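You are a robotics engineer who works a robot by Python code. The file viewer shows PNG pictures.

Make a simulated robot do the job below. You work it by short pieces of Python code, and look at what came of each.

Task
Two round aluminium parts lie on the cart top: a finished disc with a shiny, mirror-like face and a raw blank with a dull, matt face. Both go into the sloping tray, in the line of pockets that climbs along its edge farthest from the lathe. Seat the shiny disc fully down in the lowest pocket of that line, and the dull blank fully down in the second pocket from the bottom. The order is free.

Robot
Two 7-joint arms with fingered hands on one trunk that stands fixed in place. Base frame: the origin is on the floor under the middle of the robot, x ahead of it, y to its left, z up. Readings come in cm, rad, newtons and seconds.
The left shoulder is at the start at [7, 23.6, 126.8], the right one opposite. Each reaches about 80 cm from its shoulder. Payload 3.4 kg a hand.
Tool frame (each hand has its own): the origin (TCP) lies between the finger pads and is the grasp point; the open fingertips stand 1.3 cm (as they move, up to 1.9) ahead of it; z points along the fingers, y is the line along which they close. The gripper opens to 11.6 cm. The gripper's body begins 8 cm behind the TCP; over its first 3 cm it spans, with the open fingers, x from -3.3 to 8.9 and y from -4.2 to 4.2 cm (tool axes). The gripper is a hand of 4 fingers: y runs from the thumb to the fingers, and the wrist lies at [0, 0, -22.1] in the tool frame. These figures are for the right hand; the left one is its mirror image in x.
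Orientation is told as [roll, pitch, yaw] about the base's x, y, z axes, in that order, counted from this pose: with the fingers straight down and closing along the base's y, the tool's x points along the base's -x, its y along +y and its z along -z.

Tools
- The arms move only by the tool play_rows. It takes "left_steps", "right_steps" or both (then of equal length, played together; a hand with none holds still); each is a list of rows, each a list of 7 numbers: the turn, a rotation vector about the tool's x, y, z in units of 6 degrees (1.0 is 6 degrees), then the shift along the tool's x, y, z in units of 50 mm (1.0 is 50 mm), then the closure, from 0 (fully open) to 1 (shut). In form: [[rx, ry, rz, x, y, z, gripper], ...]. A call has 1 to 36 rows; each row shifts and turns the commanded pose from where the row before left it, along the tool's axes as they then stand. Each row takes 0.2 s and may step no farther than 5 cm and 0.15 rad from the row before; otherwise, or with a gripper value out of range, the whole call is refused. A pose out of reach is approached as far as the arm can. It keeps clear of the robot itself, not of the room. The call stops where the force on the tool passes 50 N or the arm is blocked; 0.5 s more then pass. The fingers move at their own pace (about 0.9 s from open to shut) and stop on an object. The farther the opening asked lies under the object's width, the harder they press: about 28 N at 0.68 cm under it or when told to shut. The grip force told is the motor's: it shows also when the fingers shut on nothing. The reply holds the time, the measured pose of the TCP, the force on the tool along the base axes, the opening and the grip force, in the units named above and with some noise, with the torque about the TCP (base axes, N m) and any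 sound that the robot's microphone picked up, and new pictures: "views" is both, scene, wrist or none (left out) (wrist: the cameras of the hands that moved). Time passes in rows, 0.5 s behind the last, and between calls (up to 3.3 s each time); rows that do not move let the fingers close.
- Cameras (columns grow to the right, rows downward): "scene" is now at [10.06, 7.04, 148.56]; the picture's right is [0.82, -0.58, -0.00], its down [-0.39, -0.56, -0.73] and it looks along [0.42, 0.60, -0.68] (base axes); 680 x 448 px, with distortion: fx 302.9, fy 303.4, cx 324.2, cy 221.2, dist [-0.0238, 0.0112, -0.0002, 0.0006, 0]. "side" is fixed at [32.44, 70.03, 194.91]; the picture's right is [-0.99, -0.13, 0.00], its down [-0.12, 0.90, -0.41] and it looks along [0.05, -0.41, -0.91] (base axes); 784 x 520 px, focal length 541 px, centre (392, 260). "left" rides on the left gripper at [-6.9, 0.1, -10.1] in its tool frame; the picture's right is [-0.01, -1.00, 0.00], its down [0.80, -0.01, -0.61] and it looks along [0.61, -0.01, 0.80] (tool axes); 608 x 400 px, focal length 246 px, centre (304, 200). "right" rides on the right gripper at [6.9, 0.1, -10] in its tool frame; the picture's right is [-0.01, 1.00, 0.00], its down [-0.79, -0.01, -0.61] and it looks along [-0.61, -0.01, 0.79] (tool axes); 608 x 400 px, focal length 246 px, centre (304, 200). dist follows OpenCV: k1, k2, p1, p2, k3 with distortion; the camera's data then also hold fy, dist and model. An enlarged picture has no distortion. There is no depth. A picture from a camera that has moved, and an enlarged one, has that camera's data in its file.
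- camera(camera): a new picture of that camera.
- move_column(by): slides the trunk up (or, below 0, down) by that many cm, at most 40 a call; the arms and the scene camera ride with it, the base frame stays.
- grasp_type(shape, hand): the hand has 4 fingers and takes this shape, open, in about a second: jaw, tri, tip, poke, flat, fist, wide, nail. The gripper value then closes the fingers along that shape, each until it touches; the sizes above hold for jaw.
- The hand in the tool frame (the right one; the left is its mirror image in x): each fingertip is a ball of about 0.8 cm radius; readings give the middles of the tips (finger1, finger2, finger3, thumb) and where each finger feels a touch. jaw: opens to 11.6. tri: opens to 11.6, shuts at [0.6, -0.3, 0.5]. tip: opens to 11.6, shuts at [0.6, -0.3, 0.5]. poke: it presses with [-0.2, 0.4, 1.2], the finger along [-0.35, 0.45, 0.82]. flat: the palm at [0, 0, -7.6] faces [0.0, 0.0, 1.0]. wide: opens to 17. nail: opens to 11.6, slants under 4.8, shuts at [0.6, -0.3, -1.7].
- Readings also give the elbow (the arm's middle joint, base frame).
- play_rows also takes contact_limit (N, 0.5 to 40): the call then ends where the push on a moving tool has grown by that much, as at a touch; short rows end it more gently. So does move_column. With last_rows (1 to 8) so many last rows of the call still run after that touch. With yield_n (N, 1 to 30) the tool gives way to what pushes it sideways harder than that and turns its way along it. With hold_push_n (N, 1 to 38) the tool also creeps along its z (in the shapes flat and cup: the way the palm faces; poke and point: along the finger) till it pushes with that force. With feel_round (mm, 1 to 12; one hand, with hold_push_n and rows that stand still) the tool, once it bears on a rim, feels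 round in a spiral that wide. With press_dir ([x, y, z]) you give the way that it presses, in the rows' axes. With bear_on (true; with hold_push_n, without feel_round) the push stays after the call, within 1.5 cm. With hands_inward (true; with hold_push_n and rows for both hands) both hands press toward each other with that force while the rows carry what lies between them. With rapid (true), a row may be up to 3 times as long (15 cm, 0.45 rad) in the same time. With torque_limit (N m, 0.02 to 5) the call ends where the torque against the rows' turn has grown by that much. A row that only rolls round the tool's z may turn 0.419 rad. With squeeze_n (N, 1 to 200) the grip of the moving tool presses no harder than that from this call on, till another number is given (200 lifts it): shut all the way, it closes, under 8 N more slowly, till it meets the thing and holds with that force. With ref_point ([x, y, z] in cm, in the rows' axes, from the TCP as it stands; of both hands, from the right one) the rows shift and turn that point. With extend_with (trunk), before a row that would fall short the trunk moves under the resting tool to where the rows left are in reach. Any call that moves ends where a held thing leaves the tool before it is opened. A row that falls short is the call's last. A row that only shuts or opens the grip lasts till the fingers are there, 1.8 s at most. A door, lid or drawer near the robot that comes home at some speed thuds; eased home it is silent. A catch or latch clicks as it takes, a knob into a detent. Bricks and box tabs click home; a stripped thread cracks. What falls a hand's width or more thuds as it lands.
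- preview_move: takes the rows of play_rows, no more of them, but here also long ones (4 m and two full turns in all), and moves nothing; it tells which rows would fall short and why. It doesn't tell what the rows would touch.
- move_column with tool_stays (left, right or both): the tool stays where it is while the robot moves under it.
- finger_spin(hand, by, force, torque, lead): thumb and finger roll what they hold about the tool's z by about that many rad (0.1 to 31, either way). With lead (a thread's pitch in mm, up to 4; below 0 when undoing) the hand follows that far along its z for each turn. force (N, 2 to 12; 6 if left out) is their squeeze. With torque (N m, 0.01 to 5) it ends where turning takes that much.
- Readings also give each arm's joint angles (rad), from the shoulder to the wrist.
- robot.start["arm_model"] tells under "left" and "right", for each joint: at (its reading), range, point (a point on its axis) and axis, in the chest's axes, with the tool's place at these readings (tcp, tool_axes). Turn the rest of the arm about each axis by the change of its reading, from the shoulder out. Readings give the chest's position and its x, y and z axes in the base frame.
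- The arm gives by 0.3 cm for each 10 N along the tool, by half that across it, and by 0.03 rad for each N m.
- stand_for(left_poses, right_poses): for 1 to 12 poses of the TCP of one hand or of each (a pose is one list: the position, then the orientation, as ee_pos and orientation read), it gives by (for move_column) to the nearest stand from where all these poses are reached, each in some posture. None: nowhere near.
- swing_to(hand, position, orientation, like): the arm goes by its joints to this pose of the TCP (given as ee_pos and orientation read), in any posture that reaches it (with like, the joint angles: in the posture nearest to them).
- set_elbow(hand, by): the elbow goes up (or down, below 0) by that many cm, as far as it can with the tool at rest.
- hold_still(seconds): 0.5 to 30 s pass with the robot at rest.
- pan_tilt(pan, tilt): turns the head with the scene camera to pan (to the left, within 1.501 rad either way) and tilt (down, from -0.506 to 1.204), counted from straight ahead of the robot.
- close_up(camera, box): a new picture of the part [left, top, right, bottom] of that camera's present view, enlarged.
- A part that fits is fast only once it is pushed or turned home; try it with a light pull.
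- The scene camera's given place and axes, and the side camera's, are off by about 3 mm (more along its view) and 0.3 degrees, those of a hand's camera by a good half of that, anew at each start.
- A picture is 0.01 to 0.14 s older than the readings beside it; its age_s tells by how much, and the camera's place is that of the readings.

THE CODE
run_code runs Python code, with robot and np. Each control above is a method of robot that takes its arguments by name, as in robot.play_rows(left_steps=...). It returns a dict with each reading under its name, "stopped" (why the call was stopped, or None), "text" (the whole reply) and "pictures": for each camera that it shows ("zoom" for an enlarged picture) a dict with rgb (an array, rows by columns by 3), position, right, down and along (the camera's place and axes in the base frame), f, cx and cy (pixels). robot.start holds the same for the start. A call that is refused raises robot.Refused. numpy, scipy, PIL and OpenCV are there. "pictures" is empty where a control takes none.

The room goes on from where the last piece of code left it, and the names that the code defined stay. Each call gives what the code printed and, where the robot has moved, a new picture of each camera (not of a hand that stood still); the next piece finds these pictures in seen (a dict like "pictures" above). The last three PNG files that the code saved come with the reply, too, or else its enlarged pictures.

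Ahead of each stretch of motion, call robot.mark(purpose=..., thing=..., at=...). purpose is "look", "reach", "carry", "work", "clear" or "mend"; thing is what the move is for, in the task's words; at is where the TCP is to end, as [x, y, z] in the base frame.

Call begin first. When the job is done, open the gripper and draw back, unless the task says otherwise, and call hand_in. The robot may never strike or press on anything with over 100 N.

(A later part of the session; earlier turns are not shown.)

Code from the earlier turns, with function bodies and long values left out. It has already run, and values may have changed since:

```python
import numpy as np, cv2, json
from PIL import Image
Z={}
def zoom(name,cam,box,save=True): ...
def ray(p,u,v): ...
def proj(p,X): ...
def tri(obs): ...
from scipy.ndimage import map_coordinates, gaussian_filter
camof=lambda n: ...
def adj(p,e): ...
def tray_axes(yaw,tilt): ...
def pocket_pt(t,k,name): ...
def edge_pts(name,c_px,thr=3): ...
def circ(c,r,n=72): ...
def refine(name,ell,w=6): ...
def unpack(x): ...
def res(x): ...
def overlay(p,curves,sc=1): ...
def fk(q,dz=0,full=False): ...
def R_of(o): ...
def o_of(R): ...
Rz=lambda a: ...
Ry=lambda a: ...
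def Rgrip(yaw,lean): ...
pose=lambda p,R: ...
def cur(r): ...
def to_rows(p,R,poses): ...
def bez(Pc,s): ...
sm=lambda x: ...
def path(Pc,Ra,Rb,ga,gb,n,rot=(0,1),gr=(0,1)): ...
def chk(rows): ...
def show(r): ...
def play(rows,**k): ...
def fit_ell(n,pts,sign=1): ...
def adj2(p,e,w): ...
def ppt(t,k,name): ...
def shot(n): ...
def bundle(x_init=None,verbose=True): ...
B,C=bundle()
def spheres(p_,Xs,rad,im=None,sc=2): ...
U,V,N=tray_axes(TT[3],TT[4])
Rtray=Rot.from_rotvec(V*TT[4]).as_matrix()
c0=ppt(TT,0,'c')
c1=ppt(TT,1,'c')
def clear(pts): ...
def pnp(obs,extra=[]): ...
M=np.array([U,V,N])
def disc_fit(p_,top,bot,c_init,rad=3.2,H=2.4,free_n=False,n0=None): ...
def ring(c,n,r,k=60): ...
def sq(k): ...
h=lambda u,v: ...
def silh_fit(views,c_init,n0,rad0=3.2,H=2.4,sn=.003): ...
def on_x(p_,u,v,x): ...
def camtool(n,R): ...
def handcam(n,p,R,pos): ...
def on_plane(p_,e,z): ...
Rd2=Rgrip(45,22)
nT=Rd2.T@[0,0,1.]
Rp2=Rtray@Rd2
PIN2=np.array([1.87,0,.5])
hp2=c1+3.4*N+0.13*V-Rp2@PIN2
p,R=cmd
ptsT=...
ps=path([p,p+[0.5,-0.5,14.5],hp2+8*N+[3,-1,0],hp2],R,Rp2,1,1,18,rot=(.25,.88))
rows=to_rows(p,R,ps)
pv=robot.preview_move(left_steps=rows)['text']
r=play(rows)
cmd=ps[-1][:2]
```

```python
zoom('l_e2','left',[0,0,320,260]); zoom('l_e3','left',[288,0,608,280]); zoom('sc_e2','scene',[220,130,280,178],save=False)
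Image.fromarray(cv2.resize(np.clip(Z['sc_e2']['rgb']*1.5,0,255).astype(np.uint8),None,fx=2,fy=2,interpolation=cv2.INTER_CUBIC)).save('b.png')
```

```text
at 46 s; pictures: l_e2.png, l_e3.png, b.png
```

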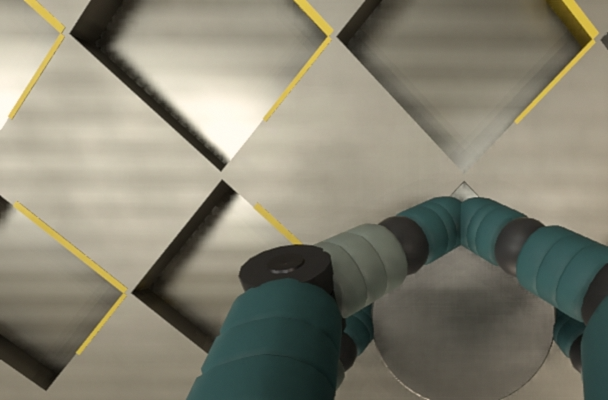

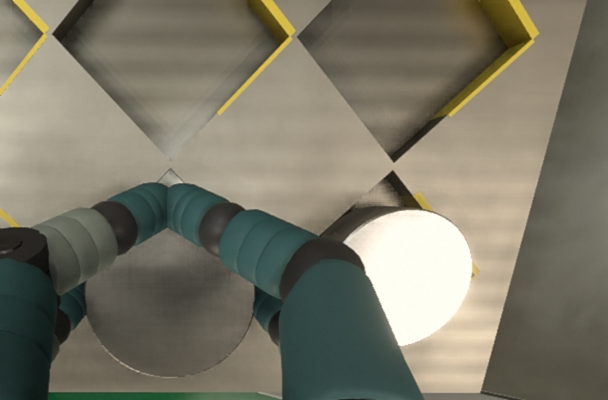

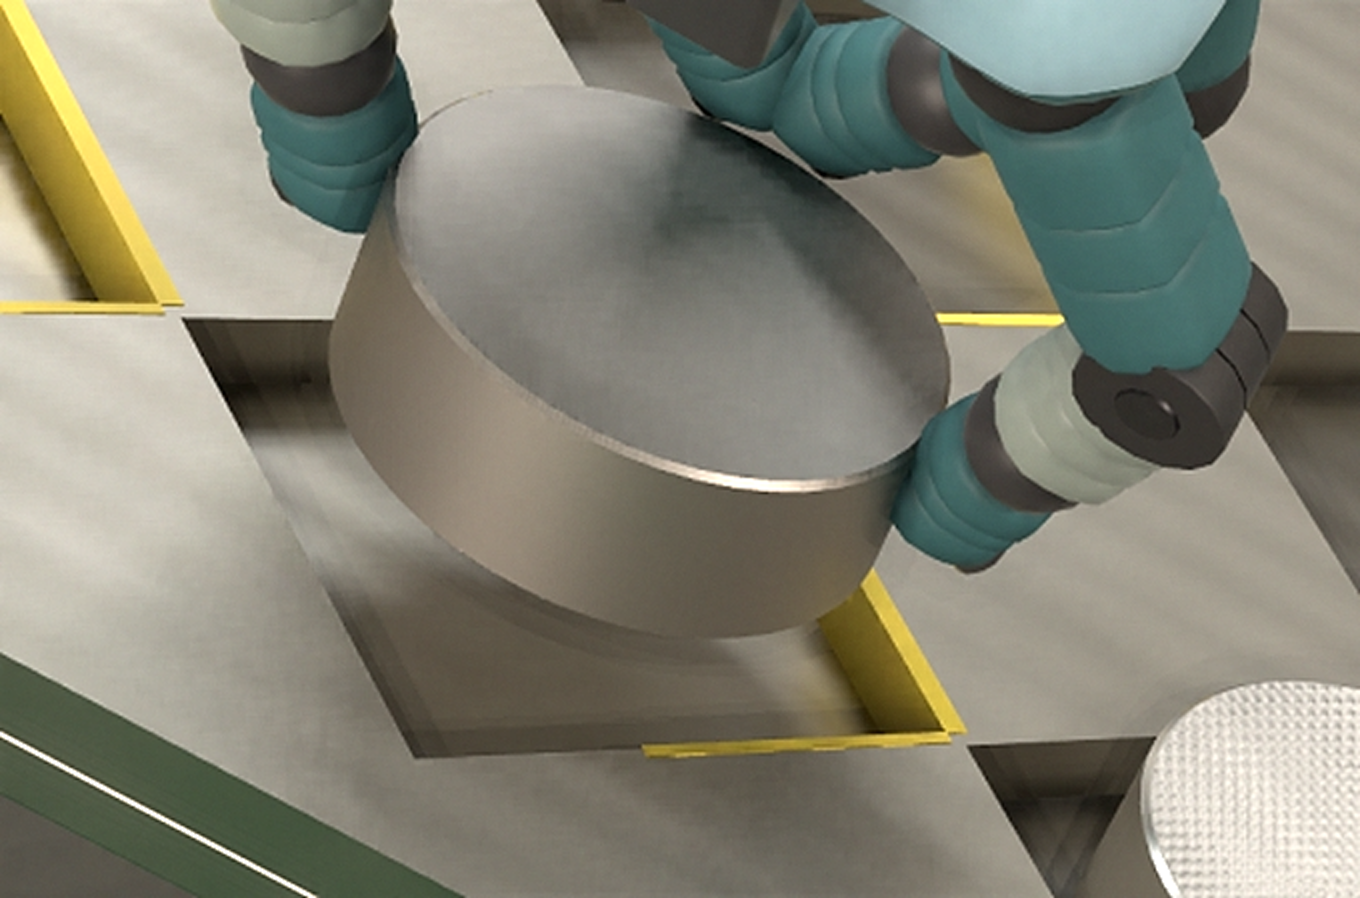

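```python
eP3=pnp([('l_e2',2,'far',223,179),('l_e2',2,'up',131,292),('l_e2',3,'near',47,391),('l_e2',(2,1),'near',223,171),('l_e2',(2,1),'up',69,33),('l_e2',(1,1),'up',337,37),('l_e2',1,'far',464,181),
 ('l_e3',(1,1),'up',53,34),('l_e3',(0,1),'up',296,37),('l_e3',(0,1),'near',394,162),('l_e3',0,'far',393,170),('l_e3',1,'far',170,168),('l_e1',1,'far',296,18)])
eS3=pnp([('sc_e2',1,'up',*h(181,318)),('sc_e2',1,'near',*h(414,758)),('sc_e2',1,'low',*h(947,733)),('sc_e2',0,'up',*h(967,746)),('sc_e2',2,'low',*h(161,304))])
tl=[(156,220),(297,362),(435,225),(203,327),(391,326),(166,270),(428,268)]
ts=[h(*x) for x in[(540,85),(700,114),(830,187),(910,272),(950,375),(790,492),(650,467),(500,380),(420,290),(390,190)]]; bs=[h(*x) for x in[(710,638),(600,619),(470,557),(370,462),(329,360),(810,622)]]
for sn in(.003,.2):
    c,n,rad,f=silh_fit([(adj(Z['l_e1'],eP3),tl,[],.025),(adj(Z['sc_e2'],eS3),ts,bs,.04)],c1+3.9*N,N,sn=sn); print(M@(c-c1),M@n,'bottom',M@(c-2.4*n-c1),rad,f)
cv=[(ring(c-.05*n,n,3.2),(255,0,0)),(ring(c-2.35*n,n,3.2),(0,255,0)),(sq(1),(0,255,255))]
Image.fromarray(overlay(adj(Z['l_e1'],eP3),cv,2)).save('o1.png')
Image.fromarray(overlay(adj(Z['sc_e2'],eS3),cv,2)).save('o2.png')
Image.fromarray(overlay(adj2(Z['sd_e1'],B[0][1],np.zeros(6)),cv,2)).save('o3.png')
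```

```text
pnp [-0.119 -0.009 -0.041] [0.016 0.007 0.044] [-0.3 -0.1  0.3  0.6 -0.2 -0.4 -1.5  0.5  0.8  0.3 -0.3 -0.4  0.4 -0.1
 -0.9 -0.1  0.6 -0.1 -0.5  1.1 -0.6 -0.2  0.7 -0.   0.6 -0.5]
pnp [ 0.032 -0.145 -0.396] [-0.111  0.025 -0.077] [ 0.8 -0.5 -0.   0.2 -0.4  0.3  0.2 -0.4 -0.5  0.3]
[-0.023 -0.116  3.942] [-0.001 -0.     1.   ] bottom [-0.022 -0.115  1.542] 3.1667120175459047 [ 0.4  0.9 -0.8 -0.3  0.2 -2.3 -1.3 -0.1  0.4  0.3 -0.5  0.5  0.7  1.1
 -0.1 -0.4  0.2 -0.2 -0.5 -0.5 -0.3  0.6  0.5 -0.3 -0.1 -1.1]
[-0.027 -0.121  3.945] [-0.006 -0.002  1.   ] bottom [-0.013 -0.116  1.545] 3.16389402495653 [ 0.5  0.9 -0.7 -0.4  0.3 -2.3 -1.1 -0.4  0.2  0.3 -0.3  0.6  0.3  0.8
 -0.1 -0.2  0.4 -0.3 -0.7 -0.5 -0.2  0.6  0.6 -0.  -0.  -1.2]
at 46 s; pictures: o1.png, o2.png, o3.png
```

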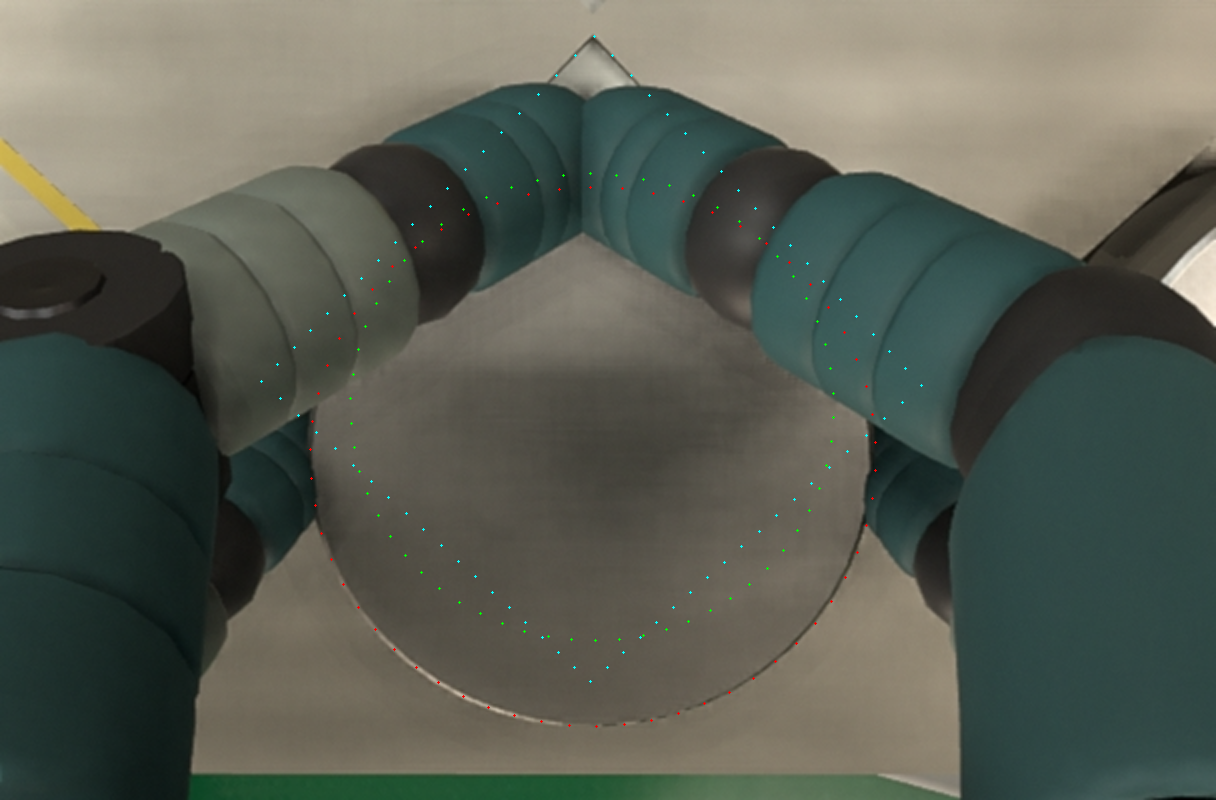

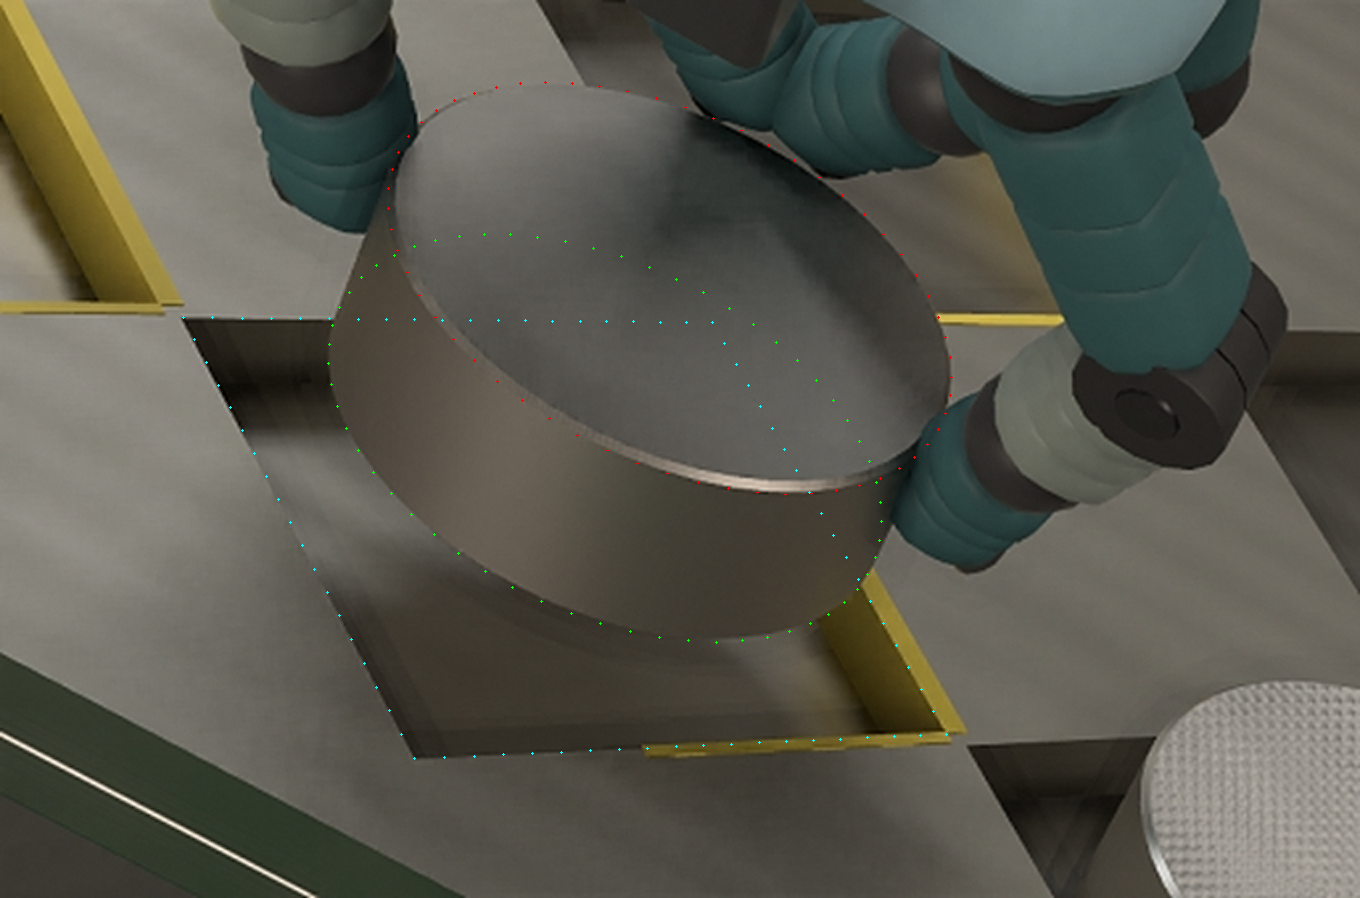

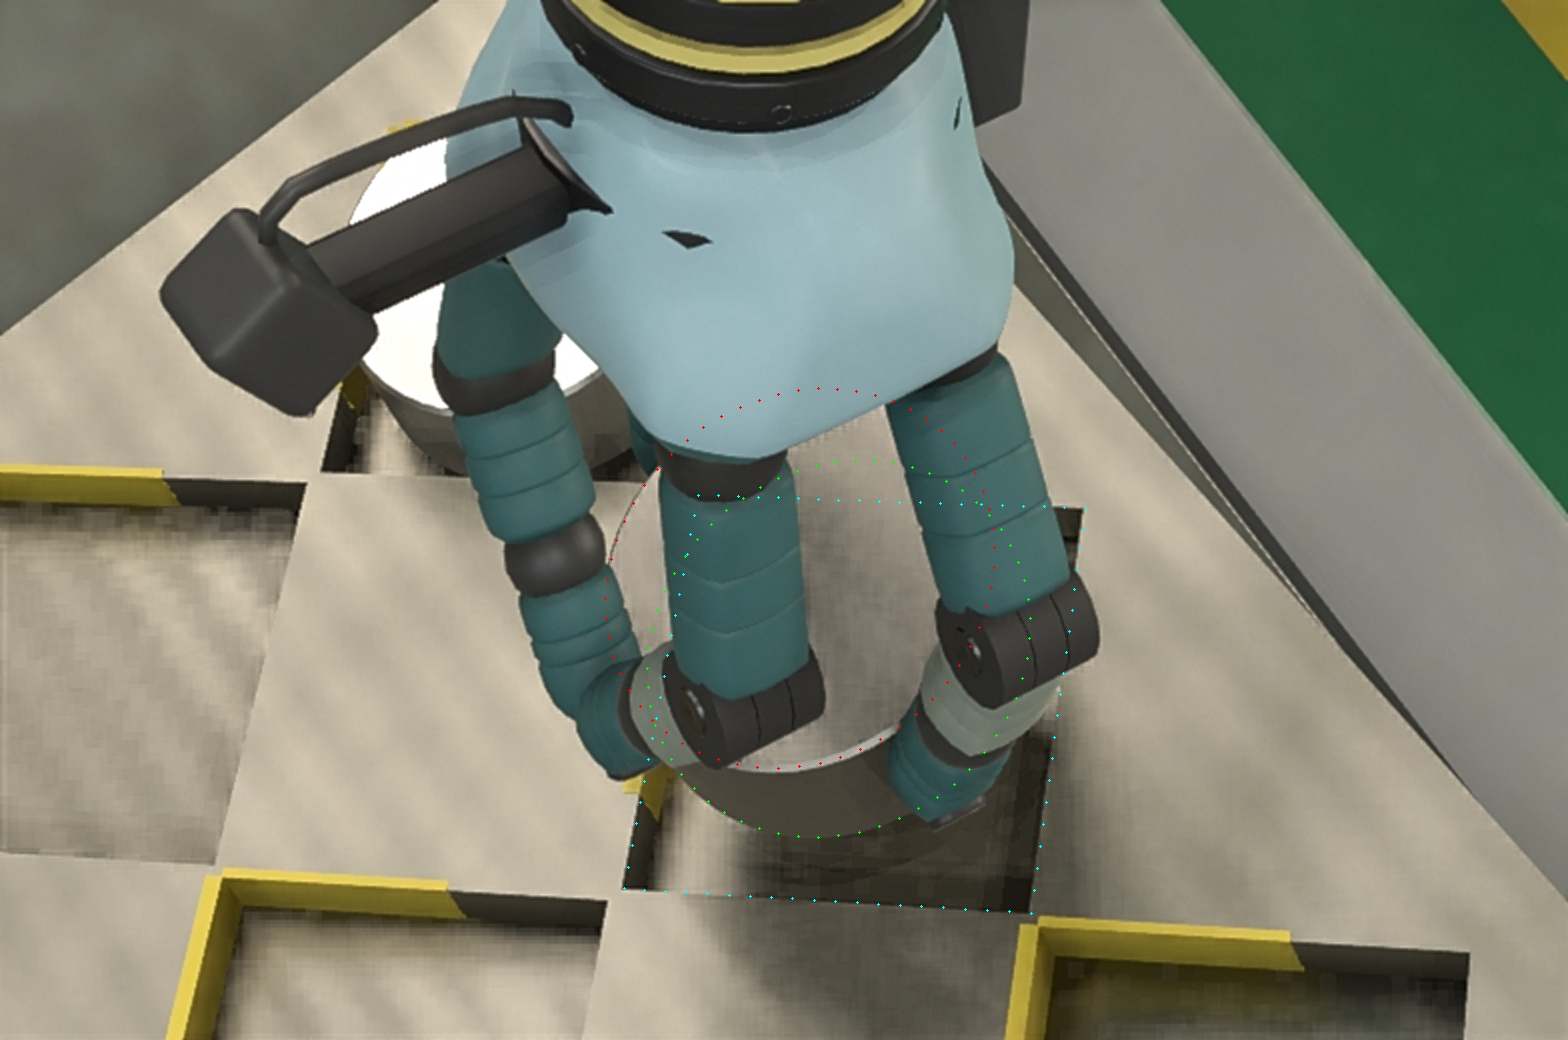

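```python
p,R=cmd; off=0.11*V
ps=[(p+off-N*d,Rp2,1.) for d in[.5,1.0,1.4,1.75,2.05,2.3,2.5,2.65,2.8,2.9]]
rows=to_rows(p,R,ps); chk(rows); p_h=np.array(r['left_ee_pos'])
r=play(rows,contact_limit=4); print('moved',M@(np.array(r['left_ee_pos'])-p_h),M@(np.array(r['left_ee_pos'])-p), 'force',M@np.array(r['left_ft_force']))
zoom('l_f1','left',[190,110,420,280])
zoom('sc_f1','scene',[220,130,280,178])
zoom('sd_f1','side',[370,425,460,500])
```

```text
rows 10 max step cm 0.5119570294468078 max turn rad 9.675684996331563e-17
stopped stopped in row 10 (left hand): the force on the tool changed by as much as was asked; the commanded pose now lies on the row's line, as far along as the tool got
time_s 50.4
left_ee_pos [30.8, 63.76, 102.97]
left_orientation [0.534, -0.33, 0.592]
left_ft_force [1.6, -2.3, 0.7]
left_moment [0.03, 0.02, 0.03]
left_gripper_width 1.88
left_gripper_force 22.2
left_shape tip
left_fingertips [[-1.84, 0.46, 0.45], [1.86, 3.69, 0.52], [1.88, -3.73, 0.5], [-1.9, -0.39, 0.32]]
left_touch [None, [1.79, 3.24, 0.56], [1.96, -3.2, 0.54], None]
left_joint angles [0.312, 2.318, -0.656, 1.946, -1.616, 1.213, -0.75]
left_elbow [3.96, 45.21, 131.75]
left joints allow a turn about the tool's z of [2.269, -3.665]
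chest position [0.19, 0.21, 114.74]
moved [-0.084  0.065 -2.518] [-0.202  0.    -2.678] force [-2.068 -0.497  1.954]
at 51 s; pictures: scene, left, side, l_f1.png, sc_f1.png, sd_f1.png
```

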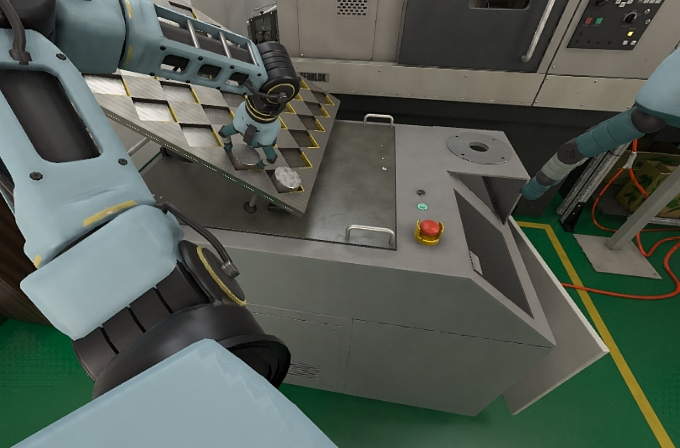

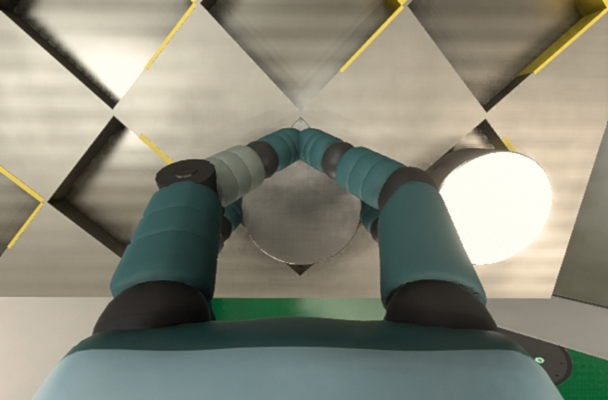

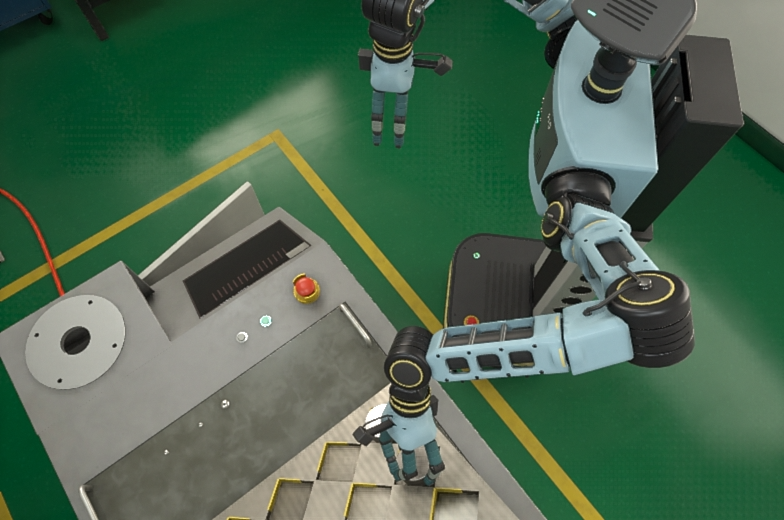

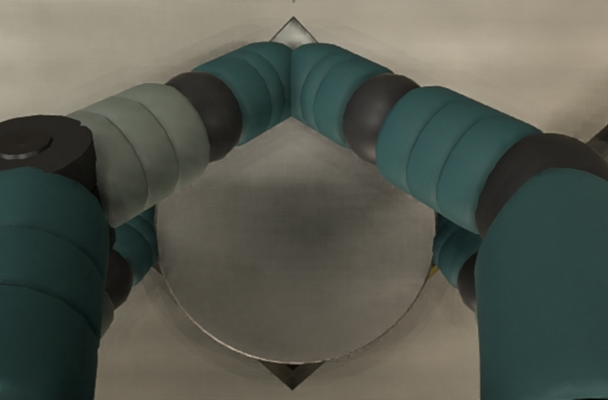

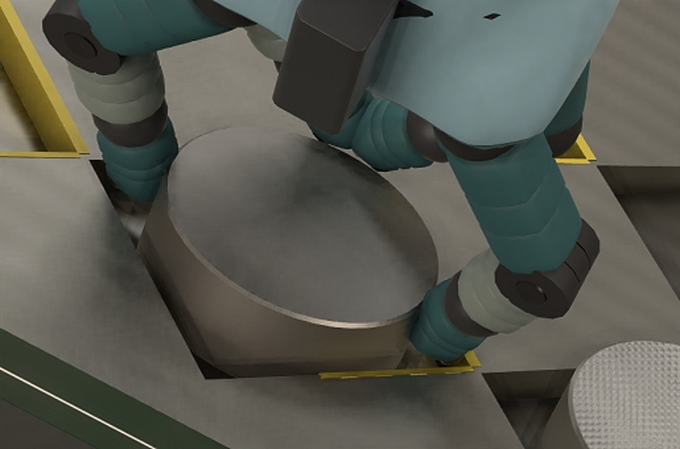

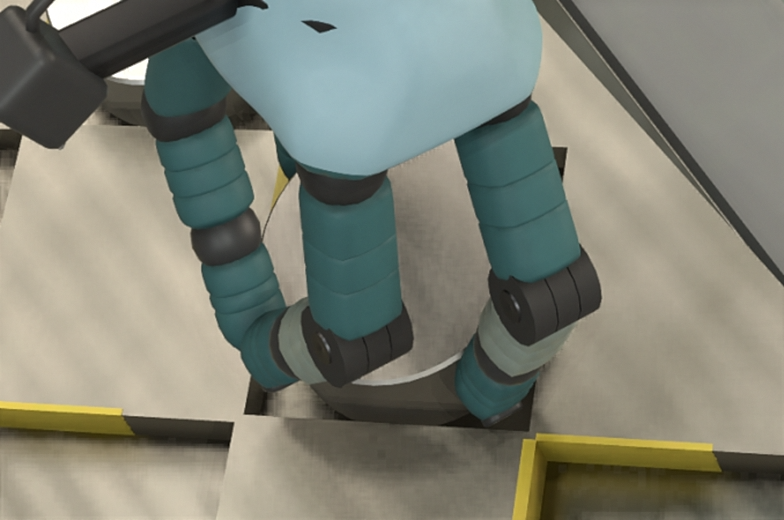

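```python
p=cmd[0]+0.11*V-2.66*N; R=Rp2
pe=p+11*N-3*V
ps=[(p+N*.12,Rp2,.45),(p+N*.12,Rp2,.44),(p+N*.35,Rp2,.39),(p+N*1.0,Rp2,.36),(p+N*2.4,Rp2,.34)]
ps+=[(p+N*a-V*b,Rp2,g) for a,b,g in[(4.4,.3,.25),(6.6,1.0,.1),(8.6,1.8,0.),(10.1,2.5,0.),(11,3,0.)]]
rows=to_rows(p,R,ps); rows[1][:6]=[0.]*6; chk(rows); pv=robot.preview_move(left_steps=rows)['text']; print(pv)
if pv.startswith('every row'):
    robot.mark(purpose='clear',thing='dull blank',at=[float(x) for x in pe])
    r=play(rows); cmd=ps[-1][:2]
    zoom('l_z1','left',[220,60,460,220])
    zoom('sc_z1','scene',[220,130,315,205])
    zoom('sd_z1','side',[350,395,470,500])
```

```text
rows 10 max step cm 2.3086792761230432 max turn rad 0.0
every row is in reach
left fingertips at the last pose, as now bent (base frame): [[33.5, 59.5, 113.1], [28.5, 59.5, 113.4], [33.1, 55.0, 109.8], [34.1, 58.9, 112.8]]
stopped None
time_s 56.3
left_ee_pos [32.4, 58.11, 112.64]
left_orientation [0.539, -0.338, 0.592]
left_ft_force [0.1, 0.5, -0.2]
left_moment [0.01, -0.02, -0.02]
left_gripper_width 11.57
left_gripper_force 0.0
left_shape tip
left_fingertips [[-1.85, 6.63, 0.46], [1.85, 6.62, 0.41], [1.88, -6.63, 0.46], [-1.92, -6.55, 0.51]]
left_joint angles [0.382, 2.314, -0.34, 1.943, -1.504, 1.562, -0.787]
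left_elbow [2.68, 44.44, 132.3]
left joints allow a turn about the tool's z of [2.094, -3.84]
chest position [0.15, 0.24, 114.74]
at 56 s; pictures: scene, left, side, l_z1.png, sc_z1.png, sd_z1.png
```

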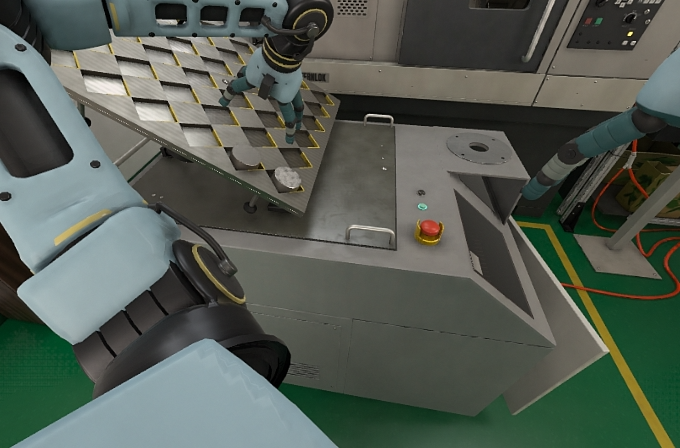

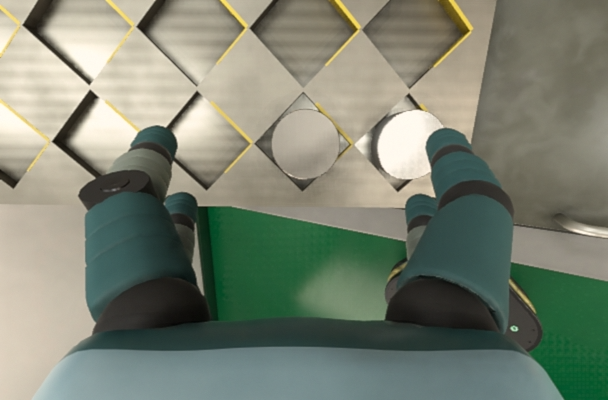

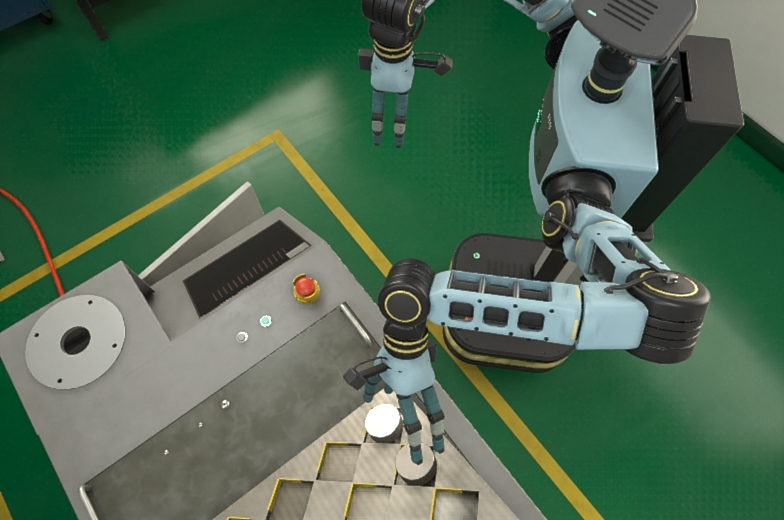

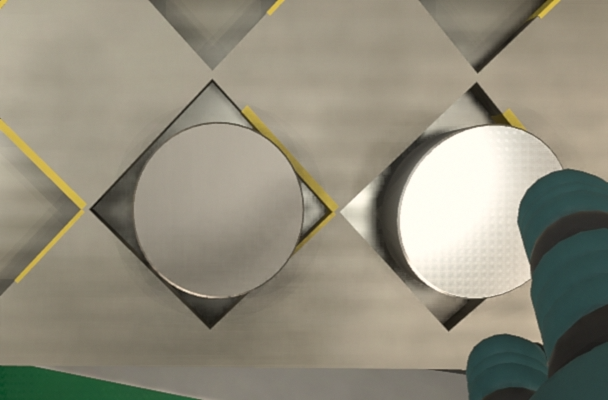

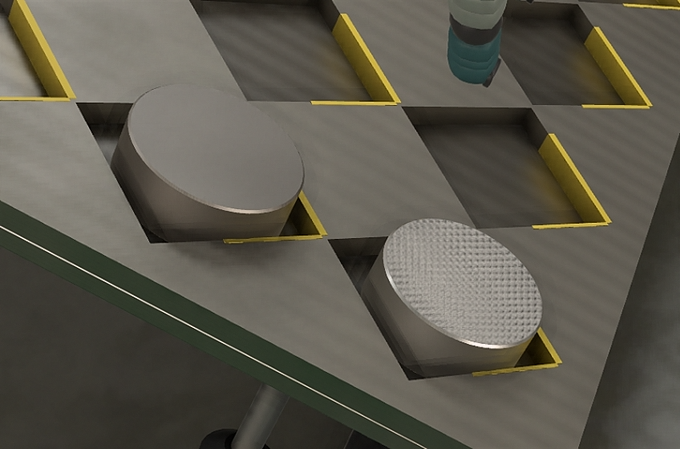

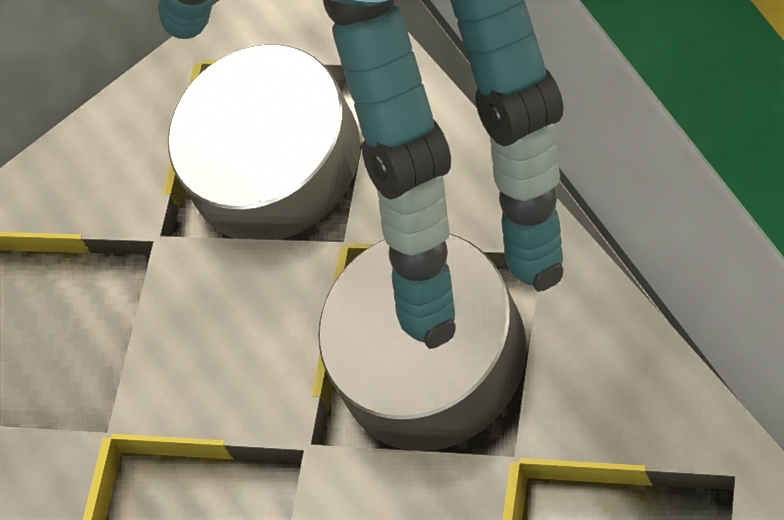

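```python
eL=pnp([('l_z1',1,'far',212,79),('l_z1',1,'up',89,208),('l_z1',1,'near',211,329),('l_z1',1,'low',333,211),('l_z1',0,'far',477,82),('l_z1',0,'up',340,211),('l_z1',0,'near',448,331),('l_z1',(0,1),'near',478,74),('l_z1',2,'low',82,208)])
eC=pnp([('sc_z1',1,'up',76,102),('sc_z1',1,'near',150,243),('sc_z1',1,'low',321,235),('sc_z1',0,'up',327,239),('sc_z1',0,'near',409,380),('sc_z1',0,'low',557,363),('sc_z1',(0,1),'up',402,106),('sc_z1',(0,1),'far',531,108),('sc_z1',(0,1),'near',475,228)])
eD=pnp([('sd_z1',0,'far',161,236),('sd_z1',0,'up',345,242),('sd_z1',1,'far',311,444),('sd_z1',1,'up',516,456),('sd_z1',(0,1),'near',153,241),('sd_z1',(1,1),'near',303,450),('sd_z1',2,'near',735,476),('sd_z1',2,'low',519,463)])
PL,PC,PD=adj(Z['l_z1'],eL),adj(Z['sc_z1'],eC),adj(Z['sd_z1'],eD)
def auto_edges(p_,c,n,rad,w,keep):
    g=gaussian_filter(p_['rgb'].astype(float).mean(2),0.9); P2=proj(p_,ring(c,n,rad,90)); cc=proj(p_,c)[0]; out=[]
    for i,q in enumerate(P2):
        t=P2[(i+1)%90]-P2[i-1]; nn=np.array([t[1],-t[0]]); nn/=np.linalg.norm(nn); nn*=np.sign(nn@(q-cc))
        s=np.arange(-w,w+.01,.25); d=np.abs(np.gradient(map_coordinates(g,[q[1]+s*nn[1],q[0]+s*nn[0]],order=1))); j=d.argmax()
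        if d[j]>.6 and 0<j<len(s)-1 and keep(*q): out.append(q+s[j]*nn)
    return out
cv=[]
for nm,ck,kl,kd in(('shiny',c0,lambda u,v:u<515,lambda u,v:True),('dull',c1,lambda u,v:True,lambda u,v:not(365<u<470 and v<270))):
    c=ck+1.32*N-.25*U; n=N
    for it in range(3):
        vs=[(PL,auto_edges(PL,c,n,3.17,4,kl),[],.04),(PC,auto_edges(PC,c,n,3.17,4,lambda u,v:True),[],.06),(PD,auto_edges(PD,c,n,3.17,5,kd),[],.04)]
        c,n,rad,f=silh_fit(vs,c+.05*n,N,rad0=3.17,sn=.2); c=c-.05*n
    print(nm,'face centre (U,V,N)',M@(c-ck),'tilt deg',np.degrees(np.arccos(n@N)).round(2),M@n,rad,len(f),np.std(f).round(2))
    cv+=[(ring(c,n,3.17),(255,0,0)),(ring(c-2.35*n,n,3.2),(0,255,0))]
cv+=[(sq(0)-1.08*N,(255,0,255)),(sq(1)-1.08*N,(255,0,255))]
Image.fromarray(overlay(PC,cv,2)).save('o1.png'); Image.fromarray(overlay(PD,cv,2)).save('o2.png')
```

```text
pnp [-0.269 -0.175  0.015] [ 0.061 -0.001  0.18 ] [ 0.8 -1.   0.2  0.5 -0.8 -0.3  0.2  0.4 -0.3 -0.3  0.2  0.5 -0.2  0.2
 -0.3 -0.5  0.2  0.4]
pnp [-0.262 -0.284 -0.543] [ 0.063 -0.096 -0.266] [-0.1  0.2  0.4 -0.1 -0.4  0.3  0.4 -0.  -0.4 -0.1 -0.9  0.4 -0.6 -0.2
  0.4 -0.7  2.   0.1]
pnp [-0.209 -0.117 -0.097] [-0.127  0.084  0.17 ] [-0.6 -0.1 -1.1 -0.1  0.   0.1 -1.6  0.3  0.8  0.1  1.  -0.2  0.1  0.
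  0.6 -0.2]
shiny face centre (U,V,N) [-0.286 -0.001  1.337] tilt deg 1.13 [ 0.016 -0.011  1.   ] 3.1656261563207555 239 1.02
dull face centre (U,V,N) [-0.241 -0.053  1.345] tilt deg 0.92 [ 0.008 -0.014  1.   ] 3.1689342596069845 239 0.77
at 56 s; pictures: o1.png, o2.png
```

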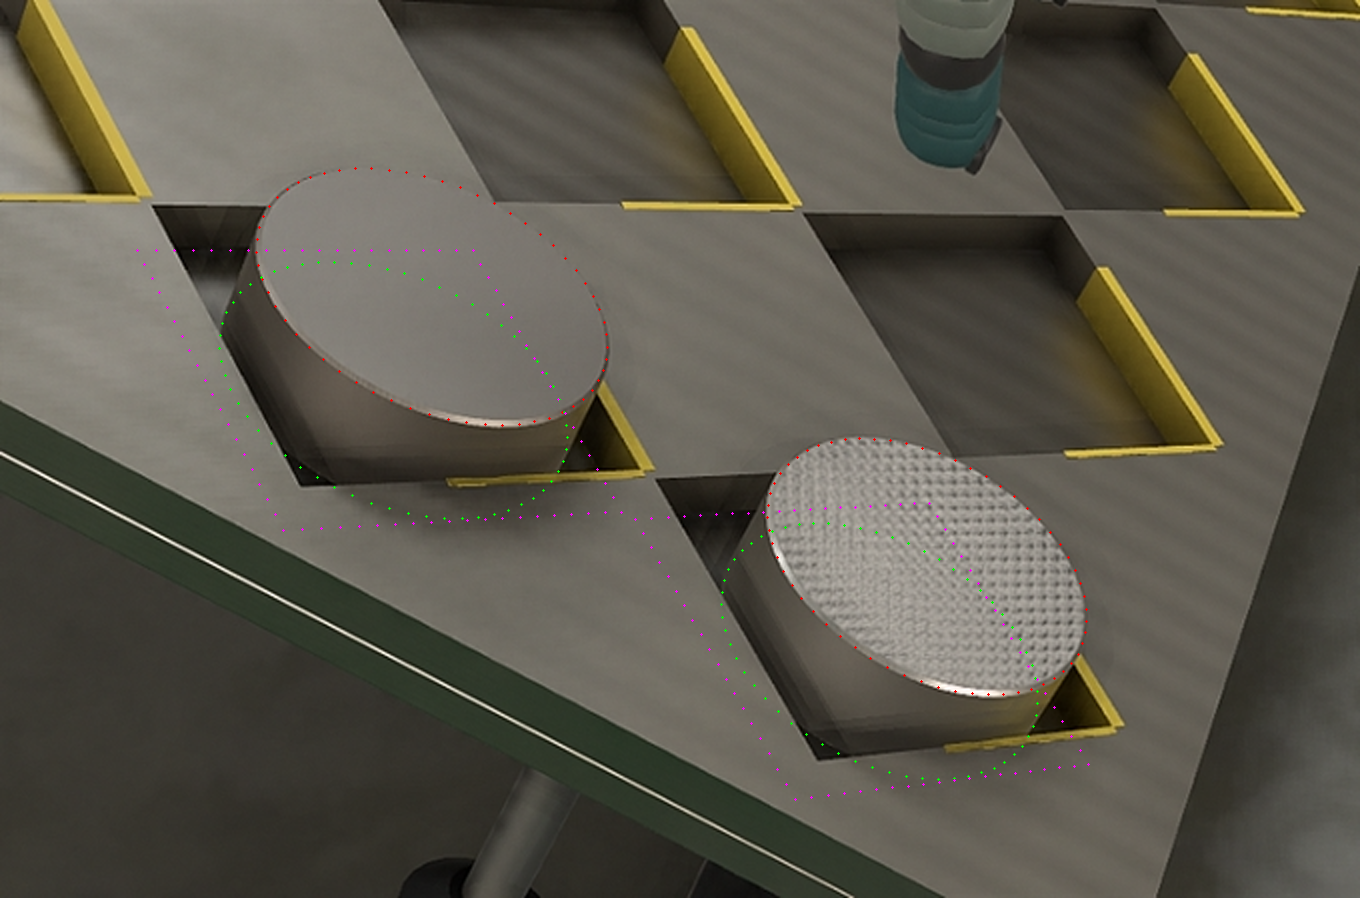

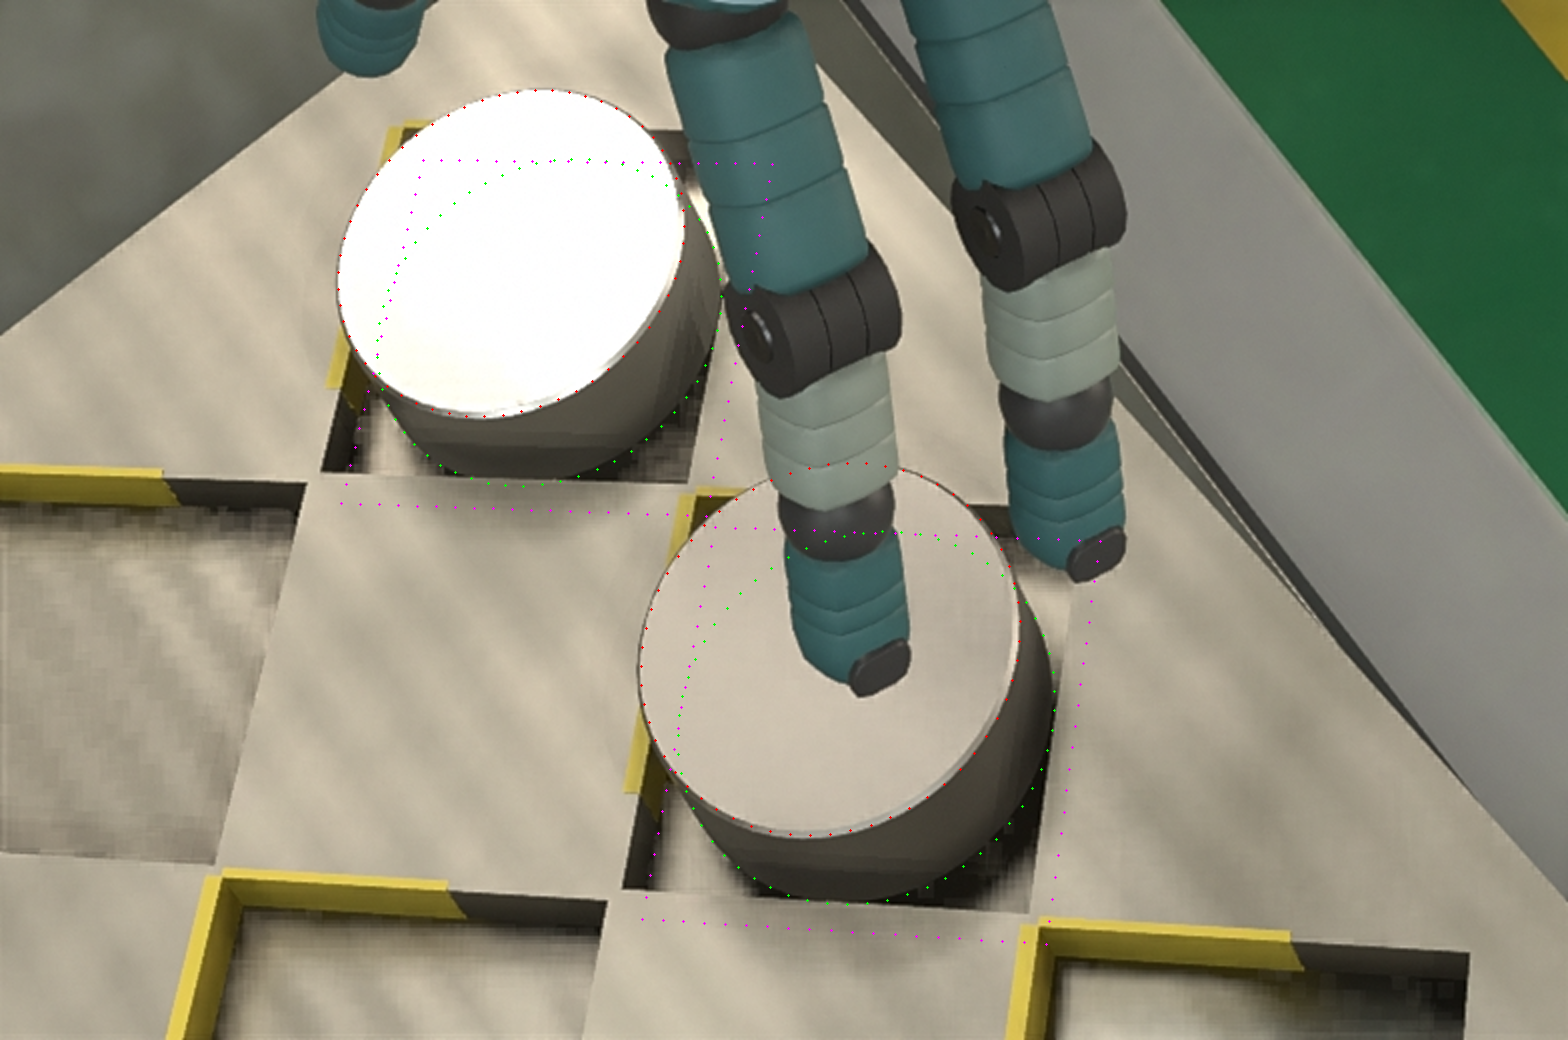

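Request:
hand_in()

```text
Handed in.
```

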